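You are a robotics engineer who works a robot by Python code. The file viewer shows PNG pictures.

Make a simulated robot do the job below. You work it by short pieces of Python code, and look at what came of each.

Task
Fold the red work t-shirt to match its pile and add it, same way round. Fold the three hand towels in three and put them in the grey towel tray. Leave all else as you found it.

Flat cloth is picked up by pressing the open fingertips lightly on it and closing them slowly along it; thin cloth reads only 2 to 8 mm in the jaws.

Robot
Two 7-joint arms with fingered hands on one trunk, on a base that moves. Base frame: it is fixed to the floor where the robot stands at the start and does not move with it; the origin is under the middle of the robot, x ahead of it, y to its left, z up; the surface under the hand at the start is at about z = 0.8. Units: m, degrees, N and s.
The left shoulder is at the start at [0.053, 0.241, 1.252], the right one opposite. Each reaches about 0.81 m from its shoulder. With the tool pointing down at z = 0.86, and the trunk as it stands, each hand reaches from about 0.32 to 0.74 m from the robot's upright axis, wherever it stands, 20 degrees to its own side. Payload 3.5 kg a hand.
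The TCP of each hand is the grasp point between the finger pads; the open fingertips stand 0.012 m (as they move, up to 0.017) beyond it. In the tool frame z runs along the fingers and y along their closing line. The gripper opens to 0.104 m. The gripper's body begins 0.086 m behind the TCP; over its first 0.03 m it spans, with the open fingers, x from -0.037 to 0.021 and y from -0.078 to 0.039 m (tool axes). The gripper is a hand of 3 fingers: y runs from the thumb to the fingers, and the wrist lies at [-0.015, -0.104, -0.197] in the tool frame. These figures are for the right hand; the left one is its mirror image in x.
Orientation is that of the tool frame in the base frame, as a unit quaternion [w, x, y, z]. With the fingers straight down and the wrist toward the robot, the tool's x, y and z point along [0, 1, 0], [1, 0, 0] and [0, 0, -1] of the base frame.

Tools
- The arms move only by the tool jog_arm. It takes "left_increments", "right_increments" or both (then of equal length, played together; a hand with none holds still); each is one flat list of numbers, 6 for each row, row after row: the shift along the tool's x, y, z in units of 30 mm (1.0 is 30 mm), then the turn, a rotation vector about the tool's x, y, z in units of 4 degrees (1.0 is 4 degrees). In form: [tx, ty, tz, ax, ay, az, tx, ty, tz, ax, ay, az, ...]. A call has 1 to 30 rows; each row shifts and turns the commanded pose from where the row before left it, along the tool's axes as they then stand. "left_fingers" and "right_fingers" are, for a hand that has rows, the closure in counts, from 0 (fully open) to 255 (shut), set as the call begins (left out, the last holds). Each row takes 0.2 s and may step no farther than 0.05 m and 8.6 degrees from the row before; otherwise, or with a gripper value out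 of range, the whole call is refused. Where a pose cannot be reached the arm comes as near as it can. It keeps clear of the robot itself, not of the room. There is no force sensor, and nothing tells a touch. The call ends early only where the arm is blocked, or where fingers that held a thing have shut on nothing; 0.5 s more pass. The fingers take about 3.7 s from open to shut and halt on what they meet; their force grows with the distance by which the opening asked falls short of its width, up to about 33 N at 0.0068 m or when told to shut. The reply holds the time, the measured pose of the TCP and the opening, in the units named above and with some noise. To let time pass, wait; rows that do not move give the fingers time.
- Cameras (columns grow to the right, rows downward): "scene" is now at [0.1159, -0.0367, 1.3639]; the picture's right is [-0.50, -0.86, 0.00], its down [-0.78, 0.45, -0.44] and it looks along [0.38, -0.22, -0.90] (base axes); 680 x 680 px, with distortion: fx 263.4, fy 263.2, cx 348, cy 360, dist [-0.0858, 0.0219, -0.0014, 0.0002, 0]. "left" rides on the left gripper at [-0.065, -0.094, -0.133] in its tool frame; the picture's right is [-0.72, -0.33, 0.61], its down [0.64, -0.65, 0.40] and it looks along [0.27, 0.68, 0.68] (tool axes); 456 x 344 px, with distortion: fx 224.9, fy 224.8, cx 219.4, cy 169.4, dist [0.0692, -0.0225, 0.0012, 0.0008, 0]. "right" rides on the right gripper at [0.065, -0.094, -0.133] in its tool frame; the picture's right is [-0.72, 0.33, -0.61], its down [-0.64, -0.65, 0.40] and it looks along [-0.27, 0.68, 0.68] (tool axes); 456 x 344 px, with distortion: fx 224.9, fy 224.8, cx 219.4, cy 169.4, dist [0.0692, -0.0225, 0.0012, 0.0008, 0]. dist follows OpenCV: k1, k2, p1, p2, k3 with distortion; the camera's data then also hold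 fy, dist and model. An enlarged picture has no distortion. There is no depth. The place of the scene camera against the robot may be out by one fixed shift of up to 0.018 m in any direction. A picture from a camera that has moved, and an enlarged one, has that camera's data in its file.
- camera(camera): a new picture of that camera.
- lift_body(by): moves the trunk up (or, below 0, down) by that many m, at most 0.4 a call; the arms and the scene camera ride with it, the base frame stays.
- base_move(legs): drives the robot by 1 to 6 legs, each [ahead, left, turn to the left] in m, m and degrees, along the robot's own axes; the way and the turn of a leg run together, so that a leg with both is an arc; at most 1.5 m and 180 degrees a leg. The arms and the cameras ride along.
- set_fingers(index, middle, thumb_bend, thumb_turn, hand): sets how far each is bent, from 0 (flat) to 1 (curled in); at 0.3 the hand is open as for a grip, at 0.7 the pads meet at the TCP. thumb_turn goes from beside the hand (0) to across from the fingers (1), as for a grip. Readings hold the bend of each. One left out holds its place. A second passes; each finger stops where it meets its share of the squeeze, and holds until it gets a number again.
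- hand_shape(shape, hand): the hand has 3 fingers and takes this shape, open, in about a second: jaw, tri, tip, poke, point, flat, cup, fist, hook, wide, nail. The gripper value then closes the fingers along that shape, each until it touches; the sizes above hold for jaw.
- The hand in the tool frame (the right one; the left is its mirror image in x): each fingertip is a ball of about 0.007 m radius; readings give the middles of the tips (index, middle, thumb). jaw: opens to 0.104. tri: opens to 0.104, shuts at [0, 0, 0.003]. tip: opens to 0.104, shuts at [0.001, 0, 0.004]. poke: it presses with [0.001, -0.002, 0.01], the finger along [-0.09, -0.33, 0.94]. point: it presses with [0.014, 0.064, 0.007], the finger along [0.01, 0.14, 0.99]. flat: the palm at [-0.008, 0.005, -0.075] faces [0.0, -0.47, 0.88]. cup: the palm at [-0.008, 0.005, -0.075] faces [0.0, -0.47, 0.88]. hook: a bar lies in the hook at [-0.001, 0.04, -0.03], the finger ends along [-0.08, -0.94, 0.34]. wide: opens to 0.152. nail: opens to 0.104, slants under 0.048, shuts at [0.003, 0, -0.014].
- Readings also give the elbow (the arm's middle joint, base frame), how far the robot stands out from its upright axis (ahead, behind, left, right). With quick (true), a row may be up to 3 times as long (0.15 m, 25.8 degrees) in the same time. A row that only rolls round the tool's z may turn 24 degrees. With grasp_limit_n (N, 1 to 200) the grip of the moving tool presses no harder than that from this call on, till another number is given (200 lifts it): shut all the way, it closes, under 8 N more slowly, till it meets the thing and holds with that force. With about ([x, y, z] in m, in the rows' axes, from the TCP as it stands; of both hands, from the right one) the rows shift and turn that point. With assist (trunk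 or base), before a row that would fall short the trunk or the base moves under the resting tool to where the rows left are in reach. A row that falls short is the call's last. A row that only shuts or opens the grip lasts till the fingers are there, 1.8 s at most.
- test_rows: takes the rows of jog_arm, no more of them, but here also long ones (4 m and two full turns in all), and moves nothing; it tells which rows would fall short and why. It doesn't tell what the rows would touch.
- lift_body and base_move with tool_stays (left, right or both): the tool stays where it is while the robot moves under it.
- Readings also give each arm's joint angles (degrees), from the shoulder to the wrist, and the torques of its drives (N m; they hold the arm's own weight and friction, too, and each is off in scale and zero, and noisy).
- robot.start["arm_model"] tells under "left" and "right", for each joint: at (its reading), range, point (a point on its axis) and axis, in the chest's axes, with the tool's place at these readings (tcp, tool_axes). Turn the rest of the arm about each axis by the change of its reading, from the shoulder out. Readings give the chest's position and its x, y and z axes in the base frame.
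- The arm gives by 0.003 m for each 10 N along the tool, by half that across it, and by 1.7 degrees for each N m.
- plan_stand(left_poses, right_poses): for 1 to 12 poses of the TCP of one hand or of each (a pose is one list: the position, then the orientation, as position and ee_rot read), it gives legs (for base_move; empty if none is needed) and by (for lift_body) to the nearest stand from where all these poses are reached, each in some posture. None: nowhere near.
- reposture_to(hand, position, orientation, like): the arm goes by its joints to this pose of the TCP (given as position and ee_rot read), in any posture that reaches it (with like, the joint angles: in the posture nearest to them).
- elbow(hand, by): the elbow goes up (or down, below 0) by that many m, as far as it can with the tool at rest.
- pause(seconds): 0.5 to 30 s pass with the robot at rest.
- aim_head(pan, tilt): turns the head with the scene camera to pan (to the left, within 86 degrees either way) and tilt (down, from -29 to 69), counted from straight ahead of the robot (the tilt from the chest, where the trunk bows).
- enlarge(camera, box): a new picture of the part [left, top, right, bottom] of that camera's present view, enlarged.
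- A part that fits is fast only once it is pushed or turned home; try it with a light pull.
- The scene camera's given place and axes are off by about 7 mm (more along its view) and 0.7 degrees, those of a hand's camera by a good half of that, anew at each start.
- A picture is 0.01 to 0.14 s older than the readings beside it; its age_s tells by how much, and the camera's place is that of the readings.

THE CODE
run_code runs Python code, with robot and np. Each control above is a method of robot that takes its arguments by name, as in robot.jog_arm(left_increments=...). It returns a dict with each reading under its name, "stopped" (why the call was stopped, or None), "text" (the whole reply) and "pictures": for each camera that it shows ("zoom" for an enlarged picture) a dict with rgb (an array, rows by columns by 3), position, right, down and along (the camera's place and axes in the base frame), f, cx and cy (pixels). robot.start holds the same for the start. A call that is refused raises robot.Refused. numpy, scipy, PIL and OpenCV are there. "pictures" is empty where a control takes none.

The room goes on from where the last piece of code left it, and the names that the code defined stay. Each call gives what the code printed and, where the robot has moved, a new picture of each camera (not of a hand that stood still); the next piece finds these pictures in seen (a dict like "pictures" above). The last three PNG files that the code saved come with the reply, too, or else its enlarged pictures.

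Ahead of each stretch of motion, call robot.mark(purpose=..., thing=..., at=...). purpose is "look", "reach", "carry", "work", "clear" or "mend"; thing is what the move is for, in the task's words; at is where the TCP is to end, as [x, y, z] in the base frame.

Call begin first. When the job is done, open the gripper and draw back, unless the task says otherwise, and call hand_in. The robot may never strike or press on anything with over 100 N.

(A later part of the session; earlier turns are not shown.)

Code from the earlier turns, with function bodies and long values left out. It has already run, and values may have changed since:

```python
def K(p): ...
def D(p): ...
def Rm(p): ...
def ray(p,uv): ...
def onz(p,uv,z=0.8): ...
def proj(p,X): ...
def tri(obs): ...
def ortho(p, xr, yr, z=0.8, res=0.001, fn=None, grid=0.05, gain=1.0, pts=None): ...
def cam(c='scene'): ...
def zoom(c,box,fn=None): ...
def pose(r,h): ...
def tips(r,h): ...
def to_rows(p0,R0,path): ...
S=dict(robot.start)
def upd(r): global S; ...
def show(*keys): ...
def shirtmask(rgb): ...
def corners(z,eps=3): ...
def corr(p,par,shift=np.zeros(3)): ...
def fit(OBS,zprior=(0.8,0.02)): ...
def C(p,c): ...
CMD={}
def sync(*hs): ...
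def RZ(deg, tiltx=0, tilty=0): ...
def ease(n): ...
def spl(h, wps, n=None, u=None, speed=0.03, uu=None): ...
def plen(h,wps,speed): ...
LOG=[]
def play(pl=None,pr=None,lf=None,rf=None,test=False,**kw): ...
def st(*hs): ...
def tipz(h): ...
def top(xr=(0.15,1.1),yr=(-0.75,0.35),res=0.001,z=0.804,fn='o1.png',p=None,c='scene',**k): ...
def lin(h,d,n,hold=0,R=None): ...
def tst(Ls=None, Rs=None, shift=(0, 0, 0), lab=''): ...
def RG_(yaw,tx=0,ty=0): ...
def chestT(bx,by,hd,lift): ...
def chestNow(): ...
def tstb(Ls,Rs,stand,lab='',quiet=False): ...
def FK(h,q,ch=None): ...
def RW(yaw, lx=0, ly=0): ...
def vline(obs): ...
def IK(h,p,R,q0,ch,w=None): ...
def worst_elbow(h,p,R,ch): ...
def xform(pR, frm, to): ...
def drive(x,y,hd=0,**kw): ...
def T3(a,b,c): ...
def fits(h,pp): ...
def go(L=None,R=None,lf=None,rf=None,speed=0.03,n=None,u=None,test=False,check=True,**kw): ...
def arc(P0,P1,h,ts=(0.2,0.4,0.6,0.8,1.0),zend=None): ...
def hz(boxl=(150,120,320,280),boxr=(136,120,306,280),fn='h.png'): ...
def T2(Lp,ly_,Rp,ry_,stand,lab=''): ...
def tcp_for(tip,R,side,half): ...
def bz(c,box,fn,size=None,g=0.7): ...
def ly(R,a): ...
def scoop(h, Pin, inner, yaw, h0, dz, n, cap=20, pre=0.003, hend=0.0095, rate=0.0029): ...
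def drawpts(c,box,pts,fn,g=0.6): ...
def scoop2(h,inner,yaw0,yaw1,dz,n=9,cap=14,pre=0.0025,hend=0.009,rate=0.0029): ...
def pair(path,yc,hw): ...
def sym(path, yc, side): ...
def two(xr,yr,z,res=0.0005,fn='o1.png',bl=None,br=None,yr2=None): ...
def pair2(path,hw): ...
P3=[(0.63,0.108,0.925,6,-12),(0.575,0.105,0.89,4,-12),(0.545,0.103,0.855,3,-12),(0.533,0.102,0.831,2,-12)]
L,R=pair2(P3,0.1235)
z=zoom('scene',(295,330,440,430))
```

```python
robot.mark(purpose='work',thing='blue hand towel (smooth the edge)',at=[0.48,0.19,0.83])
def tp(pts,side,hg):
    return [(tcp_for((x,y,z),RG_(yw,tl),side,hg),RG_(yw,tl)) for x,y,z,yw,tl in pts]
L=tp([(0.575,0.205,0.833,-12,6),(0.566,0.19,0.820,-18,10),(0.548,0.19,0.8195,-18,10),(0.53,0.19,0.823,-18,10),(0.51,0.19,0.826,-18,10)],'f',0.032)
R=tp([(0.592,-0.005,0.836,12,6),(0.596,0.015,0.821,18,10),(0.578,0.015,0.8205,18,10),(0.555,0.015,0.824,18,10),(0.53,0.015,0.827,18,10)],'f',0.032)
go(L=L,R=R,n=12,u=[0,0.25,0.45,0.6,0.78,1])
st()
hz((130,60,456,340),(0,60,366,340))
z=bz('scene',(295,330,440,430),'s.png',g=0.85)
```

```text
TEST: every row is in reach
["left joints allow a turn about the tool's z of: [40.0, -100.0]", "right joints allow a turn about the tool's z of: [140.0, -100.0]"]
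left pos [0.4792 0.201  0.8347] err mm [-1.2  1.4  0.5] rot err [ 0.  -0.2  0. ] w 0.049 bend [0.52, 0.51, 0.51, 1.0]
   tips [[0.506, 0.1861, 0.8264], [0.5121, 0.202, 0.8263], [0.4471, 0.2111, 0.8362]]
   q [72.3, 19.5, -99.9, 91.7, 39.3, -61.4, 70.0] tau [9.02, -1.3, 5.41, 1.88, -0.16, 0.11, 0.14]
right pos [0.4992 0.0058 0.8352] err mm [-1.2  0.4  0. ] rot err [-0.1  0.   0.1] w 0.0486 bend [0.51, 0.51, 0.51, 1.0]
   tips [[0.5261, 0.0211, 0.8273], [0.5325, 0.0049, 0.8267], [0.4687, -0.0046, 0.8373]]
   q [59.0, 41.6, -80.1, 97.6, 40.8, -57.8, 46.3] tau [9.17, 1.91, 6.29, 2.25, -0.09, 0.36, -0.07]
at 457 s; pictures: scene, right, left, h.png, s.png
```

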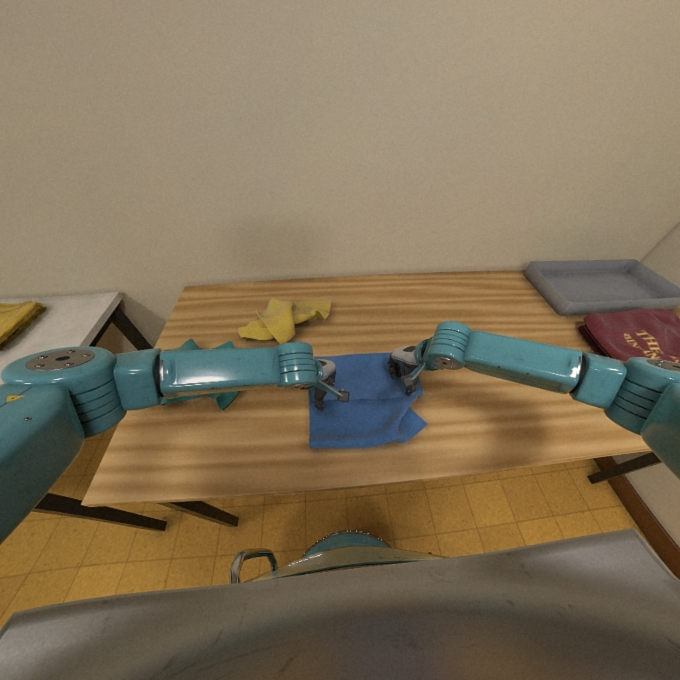

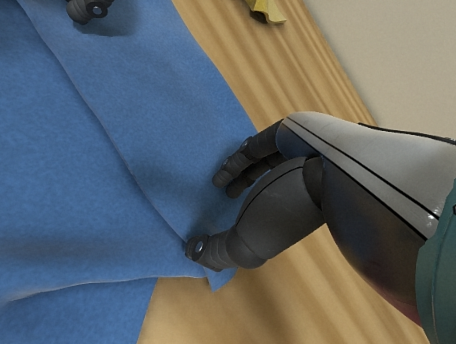

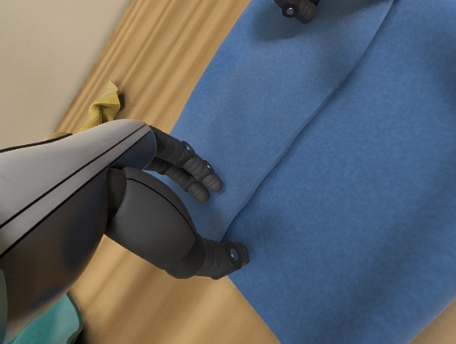

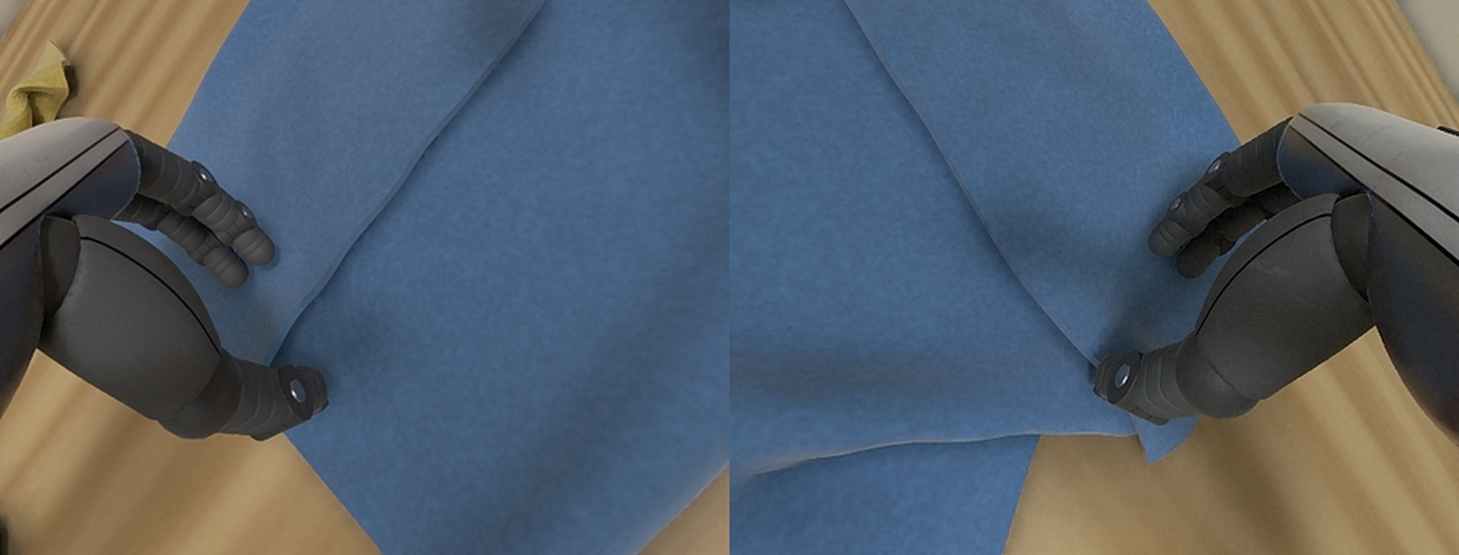

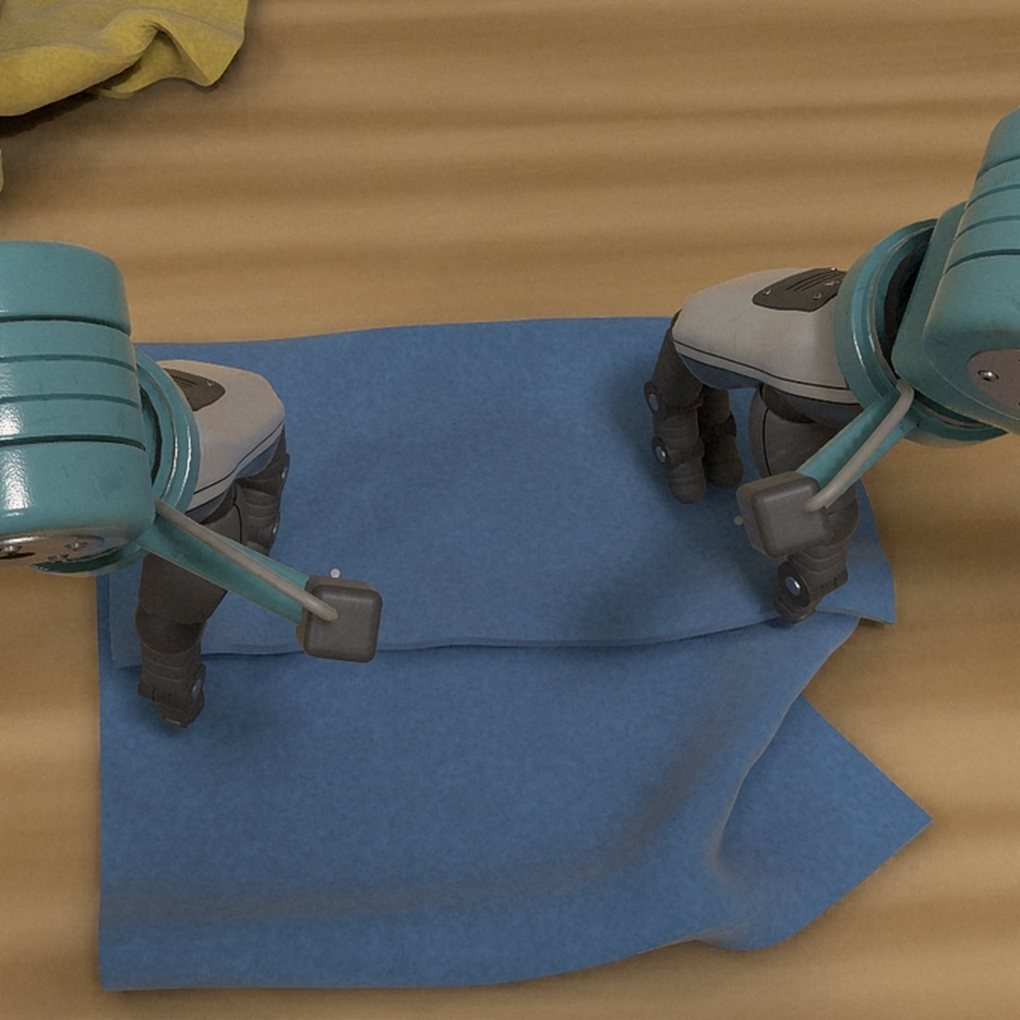

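```python
z=zoom('scene',(295,340,440,460)); top((0.33,0.66),(-0.08,0.28),0.0004,0.808,'o1.png',z,'scene')
_=bz('right',(0,220,260,344),'r.png',g=0.8)
```

```text
at 457 s; pictures: o1.png, r.png
```

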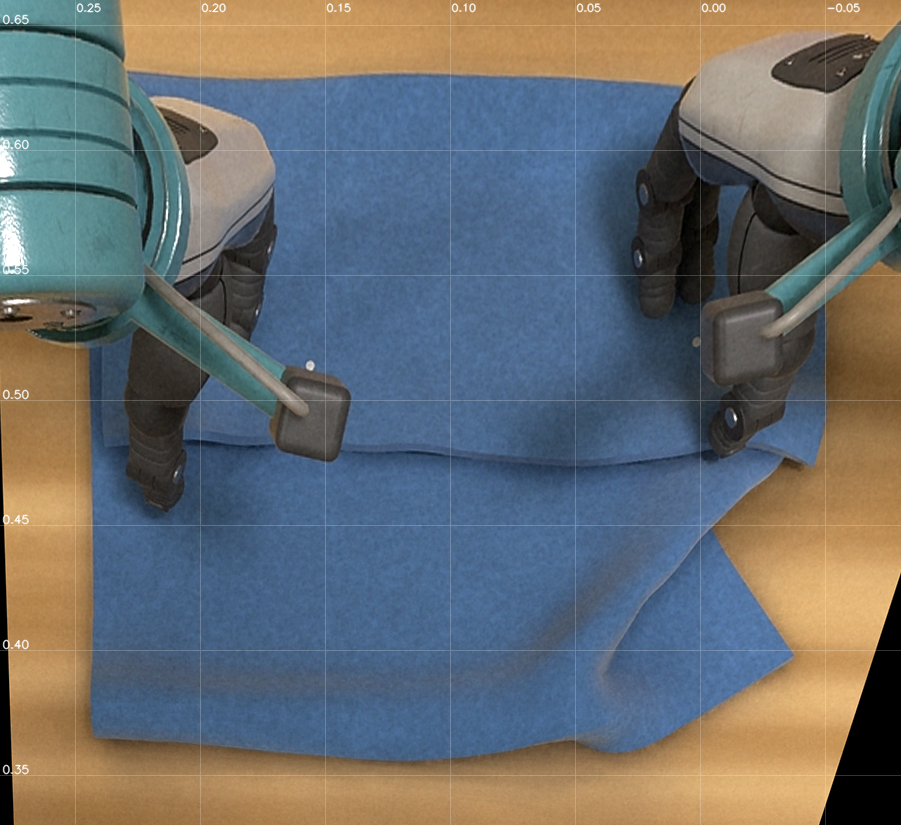

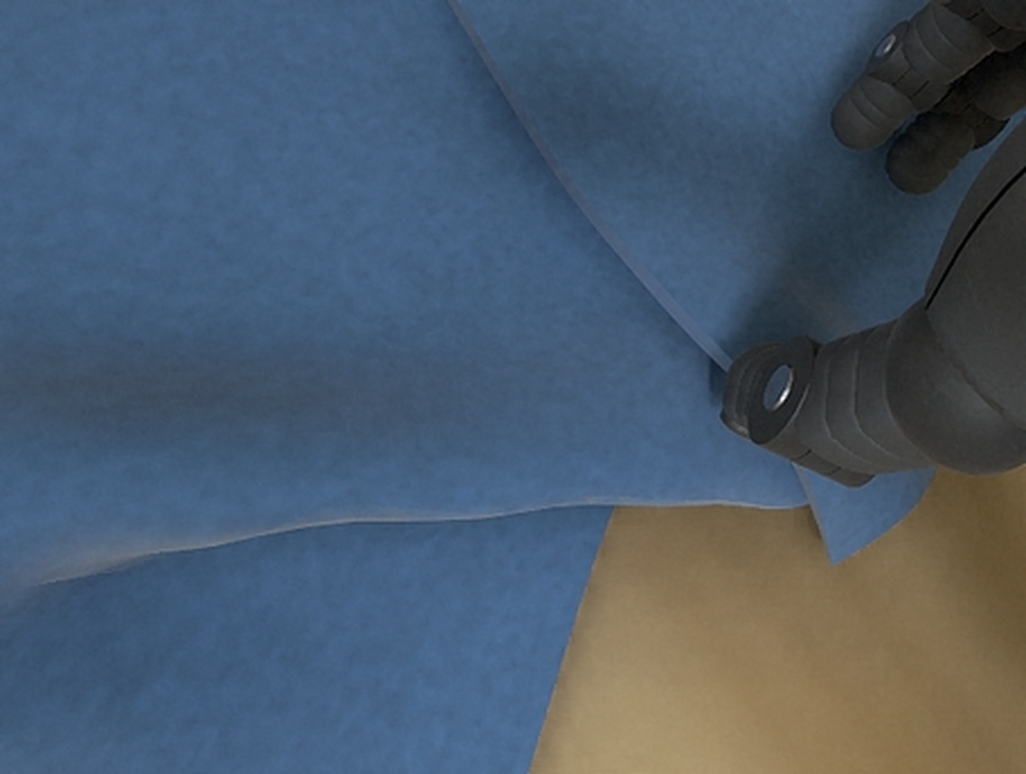

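```python
robot.mark(purpose='reach',thing='blue hand towel (near corners)',at=[0.381,0.222,0.811])
Rl=RG_(-5,-5); Rr=RG_(84,0)
L=[((0.44,0.212,0.852),RG_(-12,4)),((0.383,0.222,0.838),Rl),((0.381,0.222,0.811),Rl)]
R=[((0.455,0.0,0.855),RG_(48,5)),((0.403,-0.0035,0.84),Rr),((0.402,-0.0035,0.8128),Rr)]
go(L=L,R=R,lf=160,rf=168,n=12,u=[0,0.38,0.8,1])
st(); hz((130,100,330,300),(126,100,326,300),'h0.png')
```

```text
TEST: every row is in reach
["left joints allow a turn about the tool's z of: [100.0, -50.0]", "right joints allow a turn about the tool's z of: [10.0, -160.0]"]
left pos [0.3792 0.2219 0.8155] err mm [-1.8 -0.1  4.5] rot err [ 0.2 -0.2  0.1] w 0.038 bend [0.55, 0.55, 0.56, 1.0]
   tips [[0.4044, 0.2136, 0.8144], [0.407, 0.2307, 0.814], [0.3531, 0.2251, 0.8102]]
   q [59.1, 24.3, -107.6, 115.0, 2.0, -85.2, 102.3] tau [5.11, -0.19, 2.12, 1.51, 0.44, 0.22, -0.01]
right pos [ 0.4012 -0.0017  0.8159] err mm [-0.8  1.8  3.1] rot err [-0.3 -0.2  0.2] w 0.036 bend [0.57, 0.57, 0.55, 1.0]
   tips [[0.3977, 0.0231, 0.8128], [0.4153, 0.0206, 0.8123], [0.3982, -0.0261, 0.8134]]
   q [59.2, 53.6, -89.0, 98.5, 97.4, -37.4, -55.6] tau [5.33, 3.46, 3.54, 1.49, -0.05, 0.06, -0.08]
at 460 s; pictures: scene, right, left, h0.png
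```

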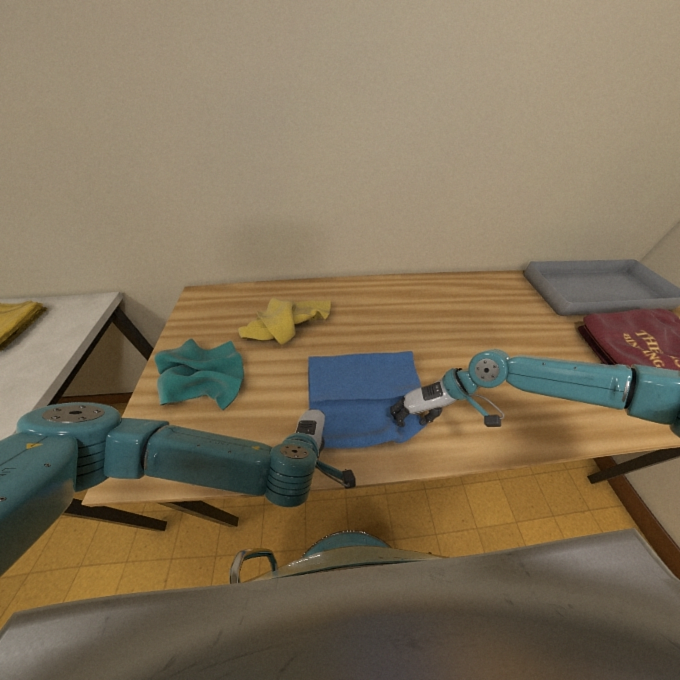

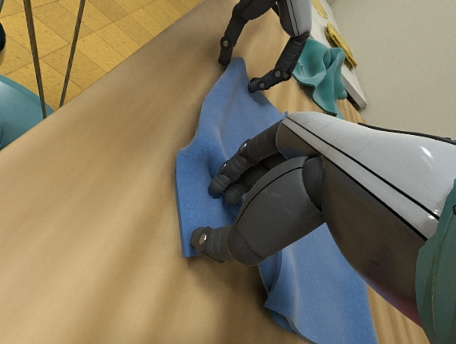

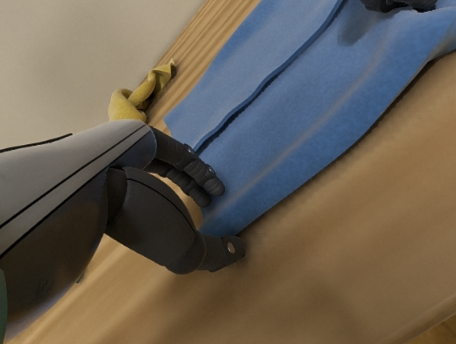

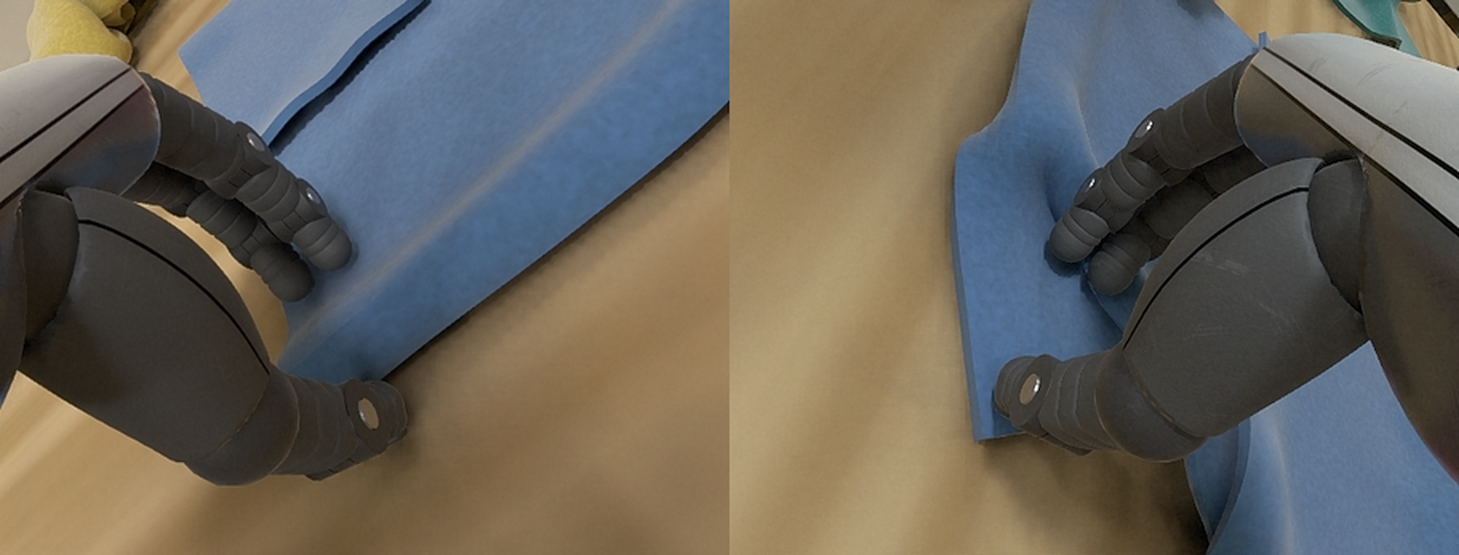

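```python
robot.mark(purpose='work',thing='blue hand towel (fold last third)',at=[0.56,0.222,0.835])
play(scoop2('left','f',-5,-5,0.0075,n=9,cap=15,pre=0.003),lin('right',Rr.apply([0,1,0])*[0.014,0.014,0],6,3),lf=255,rf=255); st()
pl0,Rl=CMD['left']; print(pl0,CMD['right'][0])
go(L=[((0.396,0.223,0.835),RG_(-6,-10)),((0.40,0.224,0.862),RG_(-8,-4))],R=[((0.392,-0.005,0.838),RG_(72)),((0.382,-0.020,0.865),RG_(55))],n=6)
st(); hz((130,100,400,340),(56,100,326,340),'h.png')
top((0.25,0.7),(-0.15,0.35),0.0006,0.81,'o1.png')
```

```text
["left joints allow a turn about the tool's z of: [350.0, -80.0]", "right joints allow a turn about the tool's z of: [10.0, -160.0]"]
left pos [0.3939 0.223  0.8165] err mm [-2.2 -0.   4.5] rot err [ 0.2 -0.4 -0.2] w 0.0 bend [0.7, 0.72, 0.65, 1.0]
   tips [[0.3955, 0.2163, 0.813], [0.3974, 0.2324, 0.8137], [0.3819, 0.2251, 0.8082]]
   q [57.3, 23.7, -111.2, 113.1, -10.8, -87.2, 106.7] tau [4.76, 0.12, 2.29, 1.24, 0.38, 0.01, 0.02]
right pos [0.4026 0.0117 0.8161] err mm [-0.9  1.3  3.3] rot err [-0.2 -0.3  0.1] w 0.0 bend [0.7, 0.7, 0.7, 1.0]
   tips [[0.3969, 0.0132, 0.8119], [0.414, 0.018, 0.8129], [0.4025, 0.0036, 0.812]]
   q [59.7, 51.8, -89.5, 98.6, 94.9, -37.1, -52.2] tau [5.81, 3.22, 3.64, 1.79, 0.03, 0.05, 0.03]
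[0.3961 0.223  0.812 ] [0.4035 0.0104 0.8128]
TEST: every row is in reach
["left joints allow a turn about the tool's z of: [80.0, -80.0]", "right joints allow a turn about the tool's z of: [100.0, -210.0]"]
left pos [0.3991 0.2245 0.8624] err mm [-0.9  0.5  0.4] rot err [ 0.4 -0.2 -0.1] w 0.0 bend [0.7, 0.72, 0.65, 1.0]
   tips [[0.3996, 0.2178, 0.8585], [0.4002, 0.2342, 0.8585], [0.3869, 0.2255, 0.8578]]
   q [65.7, 27.2, -103.9, 120.5, 10.5, -84.6, 96.9] tau [6.89, -1.84, 4.3, 2.97, -0.52, -0.03, 0.15]
right pos [ 0.3806 -0.0195  0.8659] err mm [-1.4  0.5  0.9] rot err [-0.2 -0.2  0. ] w 0.0 bend [0.71, 0.68, 0.73, 1.0]
   tips [[0.3731, -0.0155, 0.8628], [0.3956, -0.0188, 0.8628], [0.3838, -0.0214, 0.8661]]
   q [56.8, 66.7, -86.8, 121.8, 53.1, -33.0, 8.7] tau [5.53, 3.29, 5.09, 2.71, 0.12, 0.58, -0.07]
at 464 s; pictures: scene, right, left, h.png, o1.png
```

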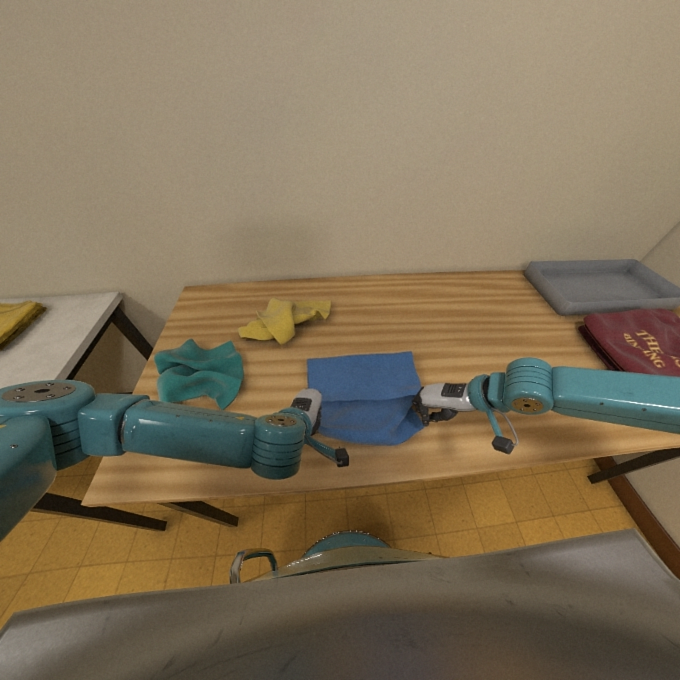

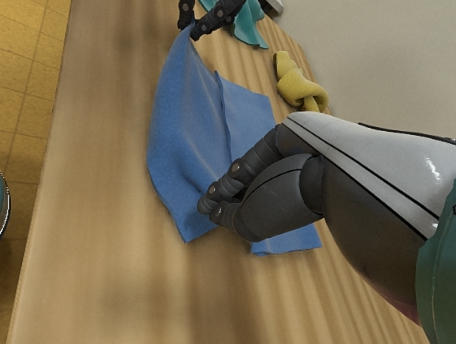

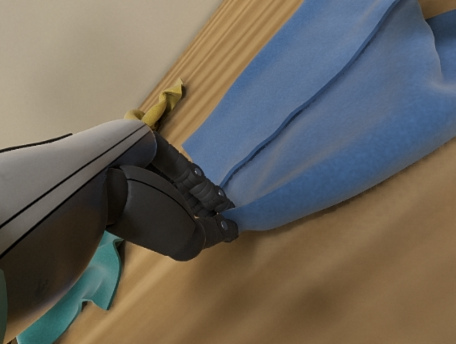

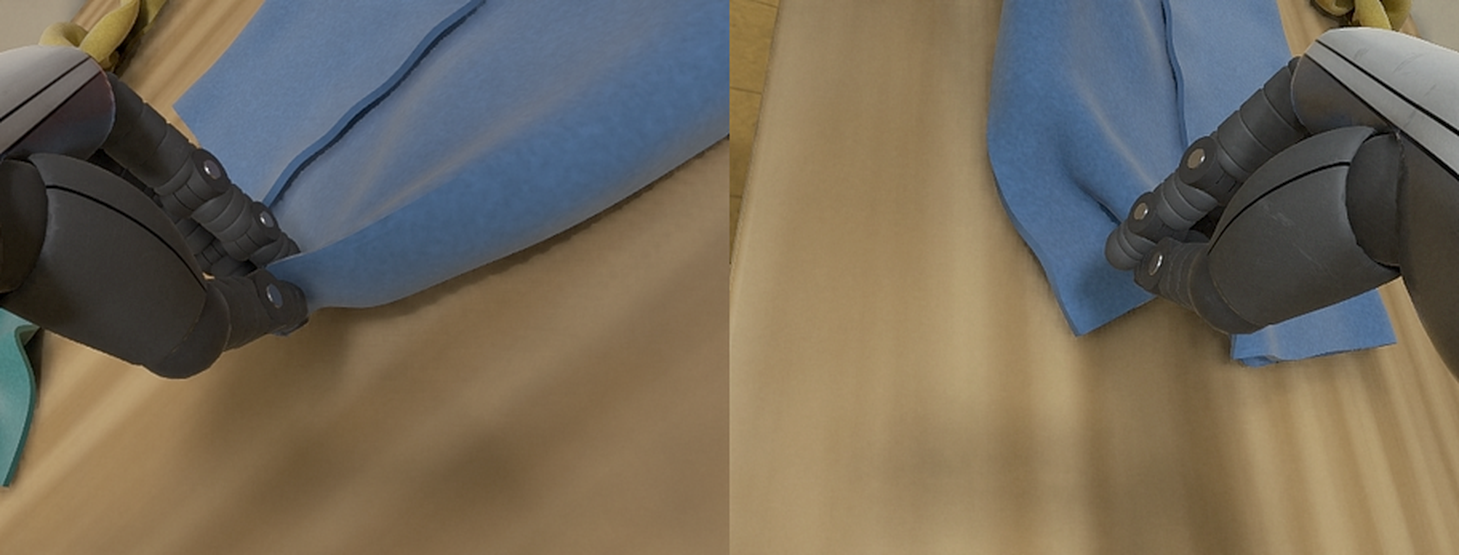

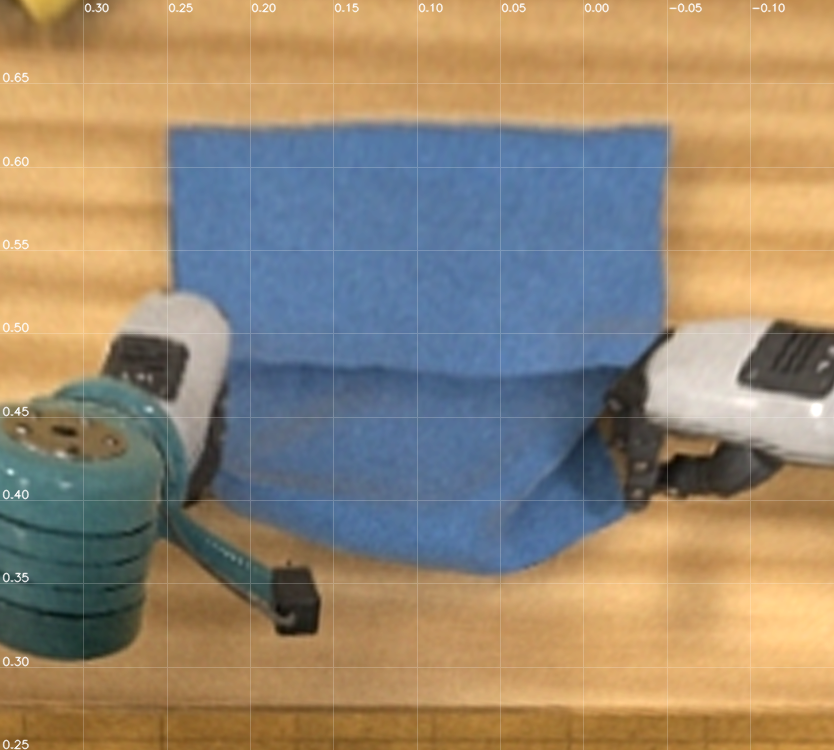

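```python
z=zoom('right',(130,110,290,270)); top((0.33,0.5),(-0.07,0.12),0.00025,0.805,'o1.png',z,'right')
z=zoom('scene',(360,380,450,460)); top((0.33,0.5),(-0.07,0.12),0.00025,0.805,'o2.png',z,'scene')
print(LOG[-2]['right_fingertips'])
```

```text
[[0.0058, 0.0008, 0.0042], [-0.0107, 0.0074, 0.0035], [-0.0007, -0.0082, 0.0039]]
at 464 s; pictures: o1.png, o2.png
```

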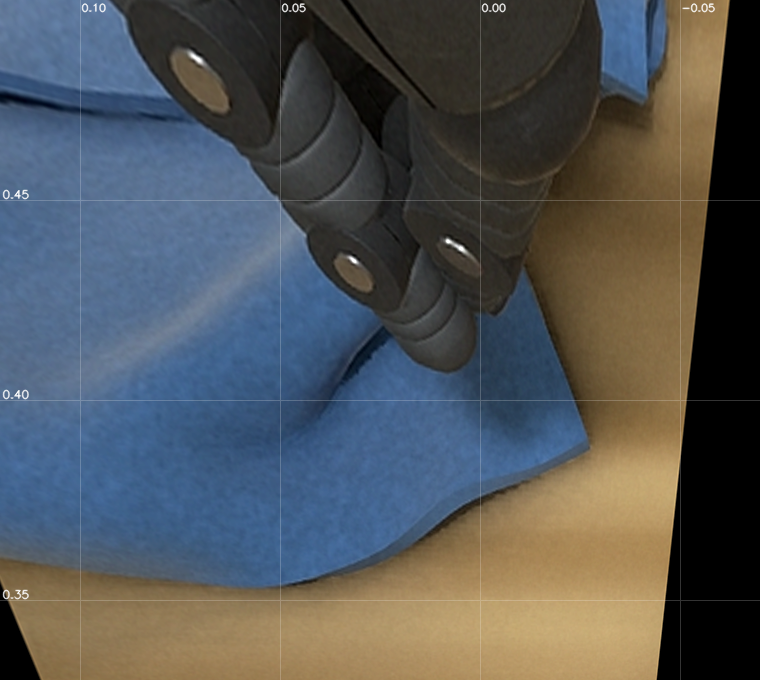

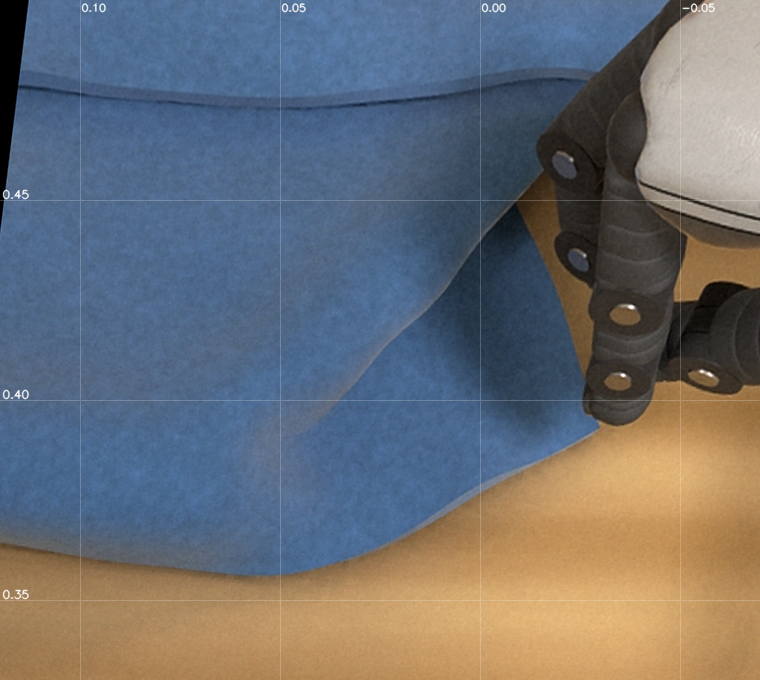

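```python
robot.mark(purpose='mend',thing='blue hand towel (right corner)',at=[0.367,-0.028,0.813])
R=tp([(0.385,-0.015,0.845,35,-10),(0.391,-0.011,0.825,22,-18),(0.390,-0.011,0.8100,20,-18),(0.365,-0.020,0.8102,14,-18),(0.337,-0.029,0.8102,6,-14)],'t',0.029)
go(R=R,rf=150,n=14,u=[0,0.25,0.42,0.56,0.78,1])
st('right')
z=zoom('right',(100,90,320,300)); top((0.3,0.52),(-0.08,0.14),0.0003,0.805,'o1.png',z,'right')
top((0.25,0.7),(-0.15,0.35),0.0006,0.81,'o2.png')
```

```text
TEST: every row is in reach
["right joints allow a turn about the tool's z of: [100.0, -80.0]"]
right pos [ 0.3623 -0.0253  0.8225] err mm [-1.6  0.9  1.2] rot err [ 0.1 -0.1  0.2] w 0.0434 bend [0.54, 0.54, 0.54, 1.0]
   tips [[0.3908, -0.0163, 0.8268], [0.3918, -0.0335, 0.8258], [0.3354, -0.0269, 0.8121]]
   q [6.3, 53.8, -56.9, 128.3, -24.1, -59.6, 77.3] tau [0.91, 4.32, 2.13, 4.03, -0.13, -0.09, -0.07]
at 468 s; pictures: scene, right, o1.png, o2.png
```

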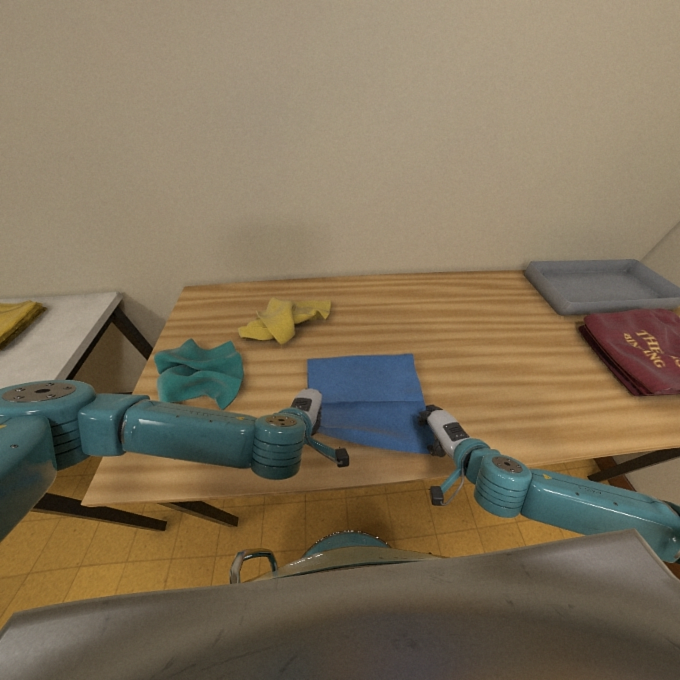

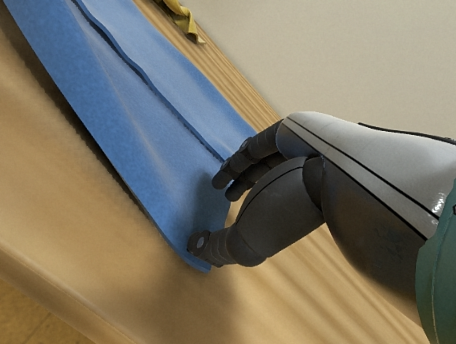

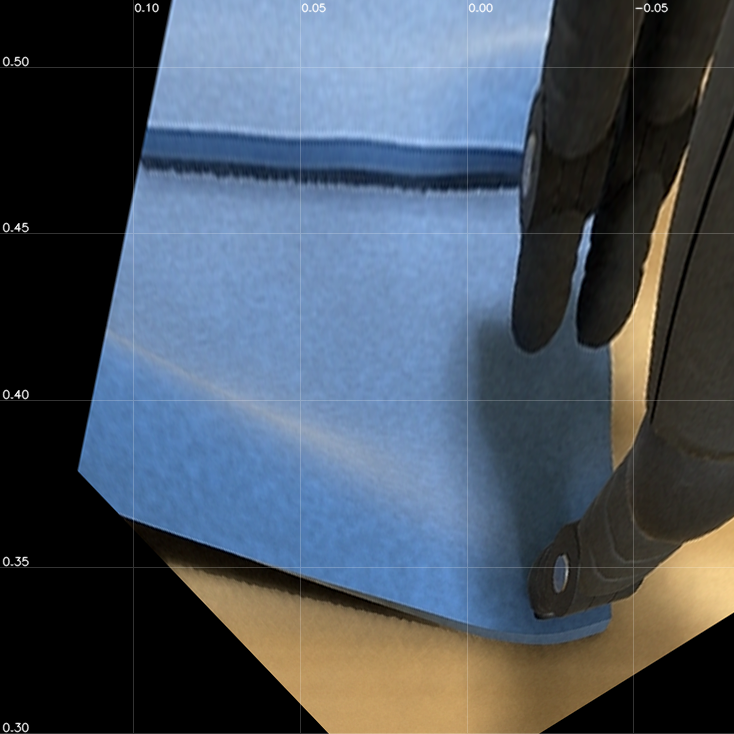

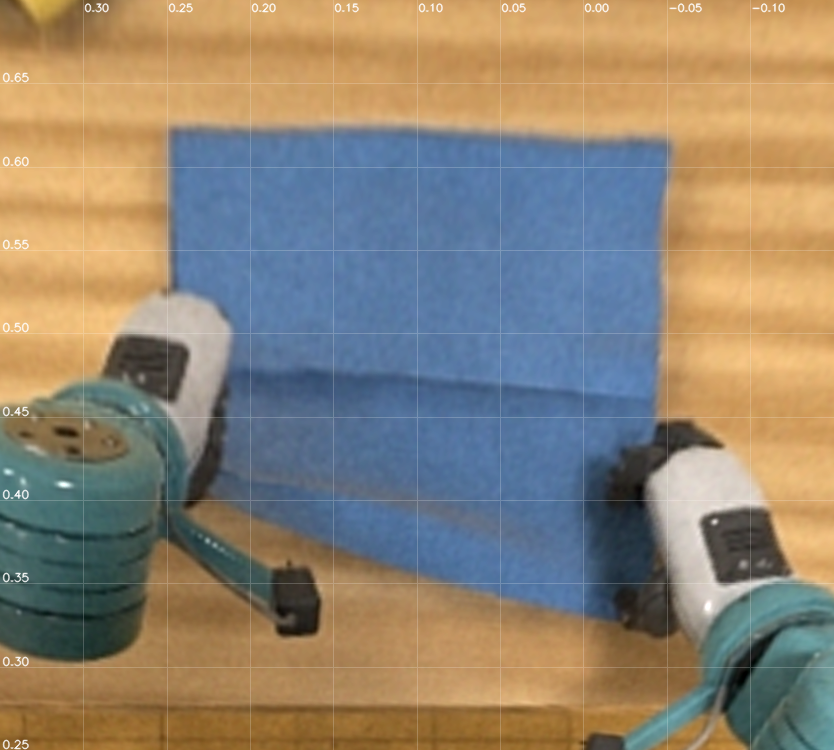

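```python
th=tips(S,'right')[2]
R=tp([(th[0],th[1],0.8098,9,-7),(th[0],th[1],0.8092,10,0.5)],'t',0.0285)
go(R=R,n=3); st('right')
Rr=CMD['right'][1]
play(pr=lin('right',Rr.apply([0,1,0])*[0.015,0.015,0],8,2),rf=255); st('right')
go(R=[((0.392,-0.020,0.862),RG_(10,-2))],n=4); st('right')
hz((130,100,400,340),(56,100,326,340),'h.png')
```

```text
TEST: every row is in reach
["right joints allow a turn about the tool's z of: [90.0, -270.0]"]
right pos [ 0.3617 -0.0204  0.8152] err mm [-1.7  1.6  2. ] rot err [-0.1 -0.   0.1] w 0.0428 bend [0.54, 0.54, 0.55, 1.0]
   tips [[0.3897, -0.0093, 0.8121], [0.3917, -0.0264, 0.8113], [0.3323, -0.0251, 0.8121]]
   q [17.5, 53.4, -58.4, 127.1, 3.1, -64.0, 62.9] tau [2.43, 4.43, 2.44, 3.64, 0.0, -0.05, -0.13]
["right joints allow a turn about the tool's z of: [90.0, -260.0]"]
right pos [ 0.3765 -0.0181  0.8158] err mm [-1.7  1.3  2.6] rot err [-0.1 -0.   0. ] w 0.0 bend [0.7, 0.71, 0.7, 1.0]
   tips [[0.3791, -0.0145, 0.8123], [0.3809, -0.0298, 0.8111], [0.3647, -0.0216, 0.8121]]
   q [19.6, 52.0, -58.0, 124.9, 5.2, -63.7, 61.2] tau [2.4, 4.3, 2.95, 3.04, -0.25, -0.1, -0.03]
TEST: every row is in reach
["right joints allow a turn about the tool's z of: [80.0, -270.0]"]
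right pos [ 0.3903 -0.0195  0.8632] err mm [-1.7  0.5  1.2] rot err [ 0.3 -0.2  0. ] w 0.0 bend [0.7, 0.71, 0.69, 1.0]
   tips [[0.3927, -0.0126, 0.8595], [0.395, -0.0297, 0.8584], [0.3799, -0.0202, 0.858]]
   q [23.8, 54.4, -56.4, 130.9, 9.4, -68.2, 60.7] tau [4.31, 4.45, 4.43, 4.16, -0.31, 0.19, -0.04]
at 473 s; pictures: scene, right, h.png
```

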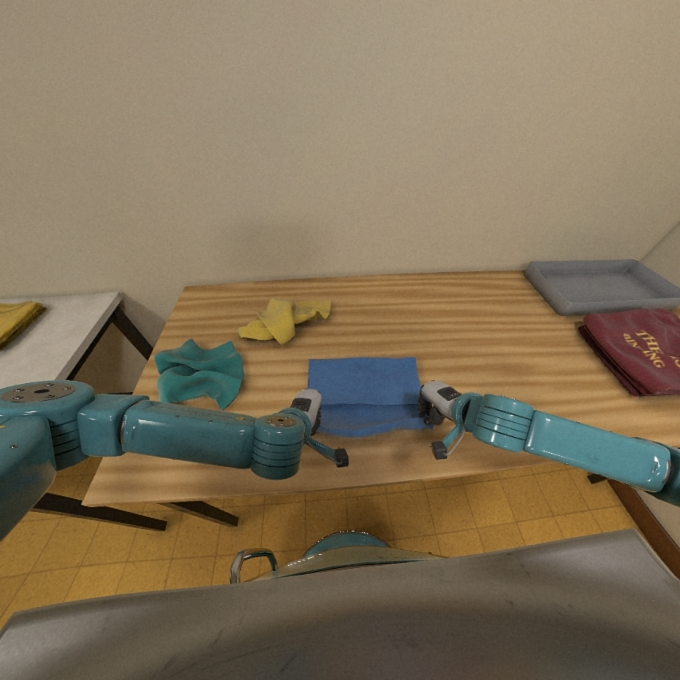

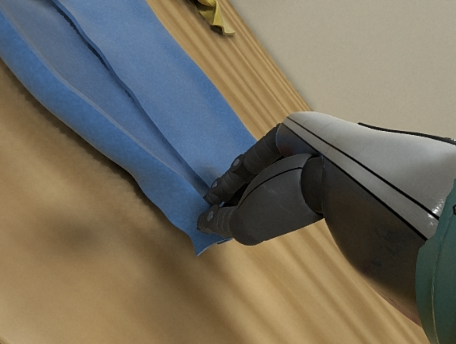

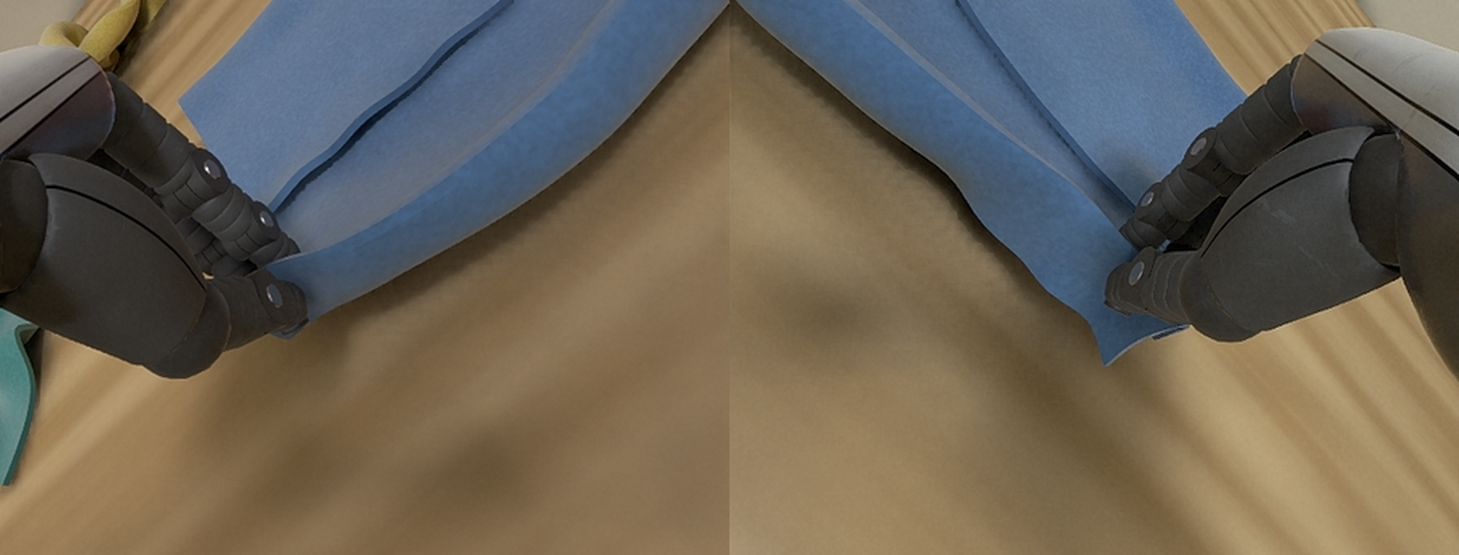

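```python
top((0.25,0.7),(-0.15,0.35),0.0006,0.81,'o2.png')
```

```text
at 473 s; pictures: o2.png
```

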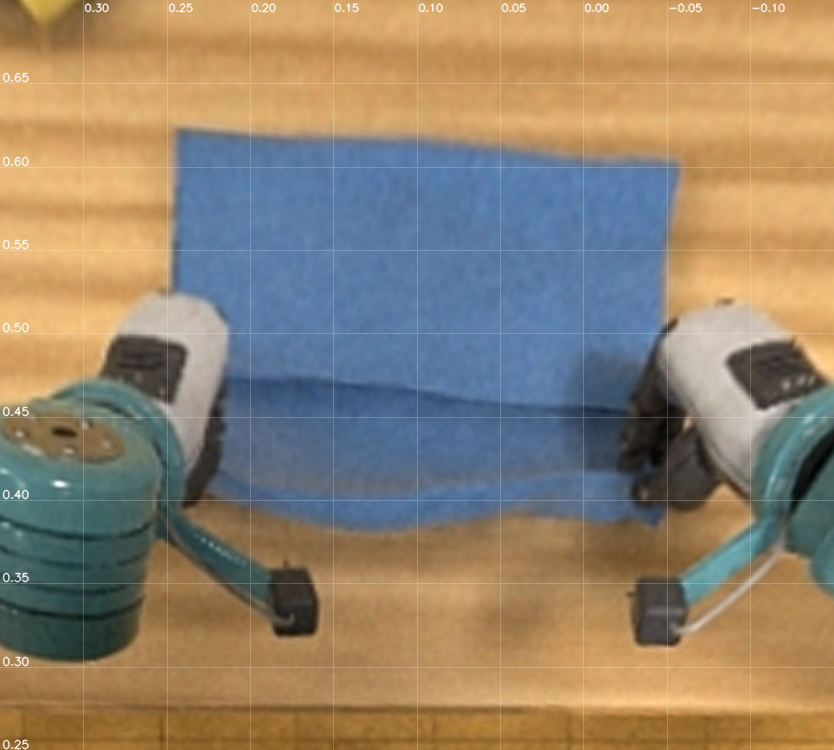

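```python
robot.mark(purpose='work',thing='blue hand towel (fold last third)',at=[0.524,0.218,0.837])
L=[((0.43,0.223,0.878),RG_(-9,0)),((0.47,0.221,0.882),RG_(-10,3)),((0.508,0.219,0.862),RG_(-10,6)),((0.524,0.218,0.838),RG_(-10,8))]
R=[((0.413,-0.025,0.88),RG_(8,0)),((0.452,-0.028,0.885),RG_(6,3)),((0.492,-0.030,0.864),RG_(4,6)),((0.509,-0.031,0.838),RG_(3,8))]
go(L=L,R=R,n=9)
st()
top((0.35,0.7),(-0.15,0.35),0.0005,0.815,'o2.png')
hz((130,60,456,340),(0,60,366,340))
```

```text
TEST: every row is in reach
["left joints allow a turn about the tool's z of: [40.0, -90.0]", "right joints allow a turn about the tool's z of: [80.0, -120.0]"]
left pos [0.5234 0.2188 0.8381] err mm [-0.6  0.8  0.1] rot err [-0.1 -0.2  0. ] w 0.0 bend [0.71, 0.72, 0.65, 1.0]
   tips [[0.5224, 0.2128, 0.8339], [0.5241, 0.2286, 0.8344], [0.5106, 0.2203, 0.836]]
   q [71.9, 19.0, -96.9, 84.8, 38.5, -61.4, 71.7] tau [9.17, -1.33, 5.18, 2.19, -0.28, 0.11, 0.14]
right pos [ 0.5079 -0.0304  0.8384] err mm [-1.1  0.6  0.4] rot err [-0.1 -0.1  0.1] w 0.0 bend [0.7, 0.71, 0.69, 1.0]
   tips [[0.5105, -0.0239, 0.8341], [0.5105, -0.0411, 0.8332], [0.4968, -0.0299, 0.835]]
   q [40.3, 39.2, -54.0, 99.6, 28.1, -69.8, 47.3] tau [7.73, 2.52, 5.61, 3.51, -0.33, 0.34, -0.01]
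at 475 s; pictures: scene, right, left, o2.png, h.png
```

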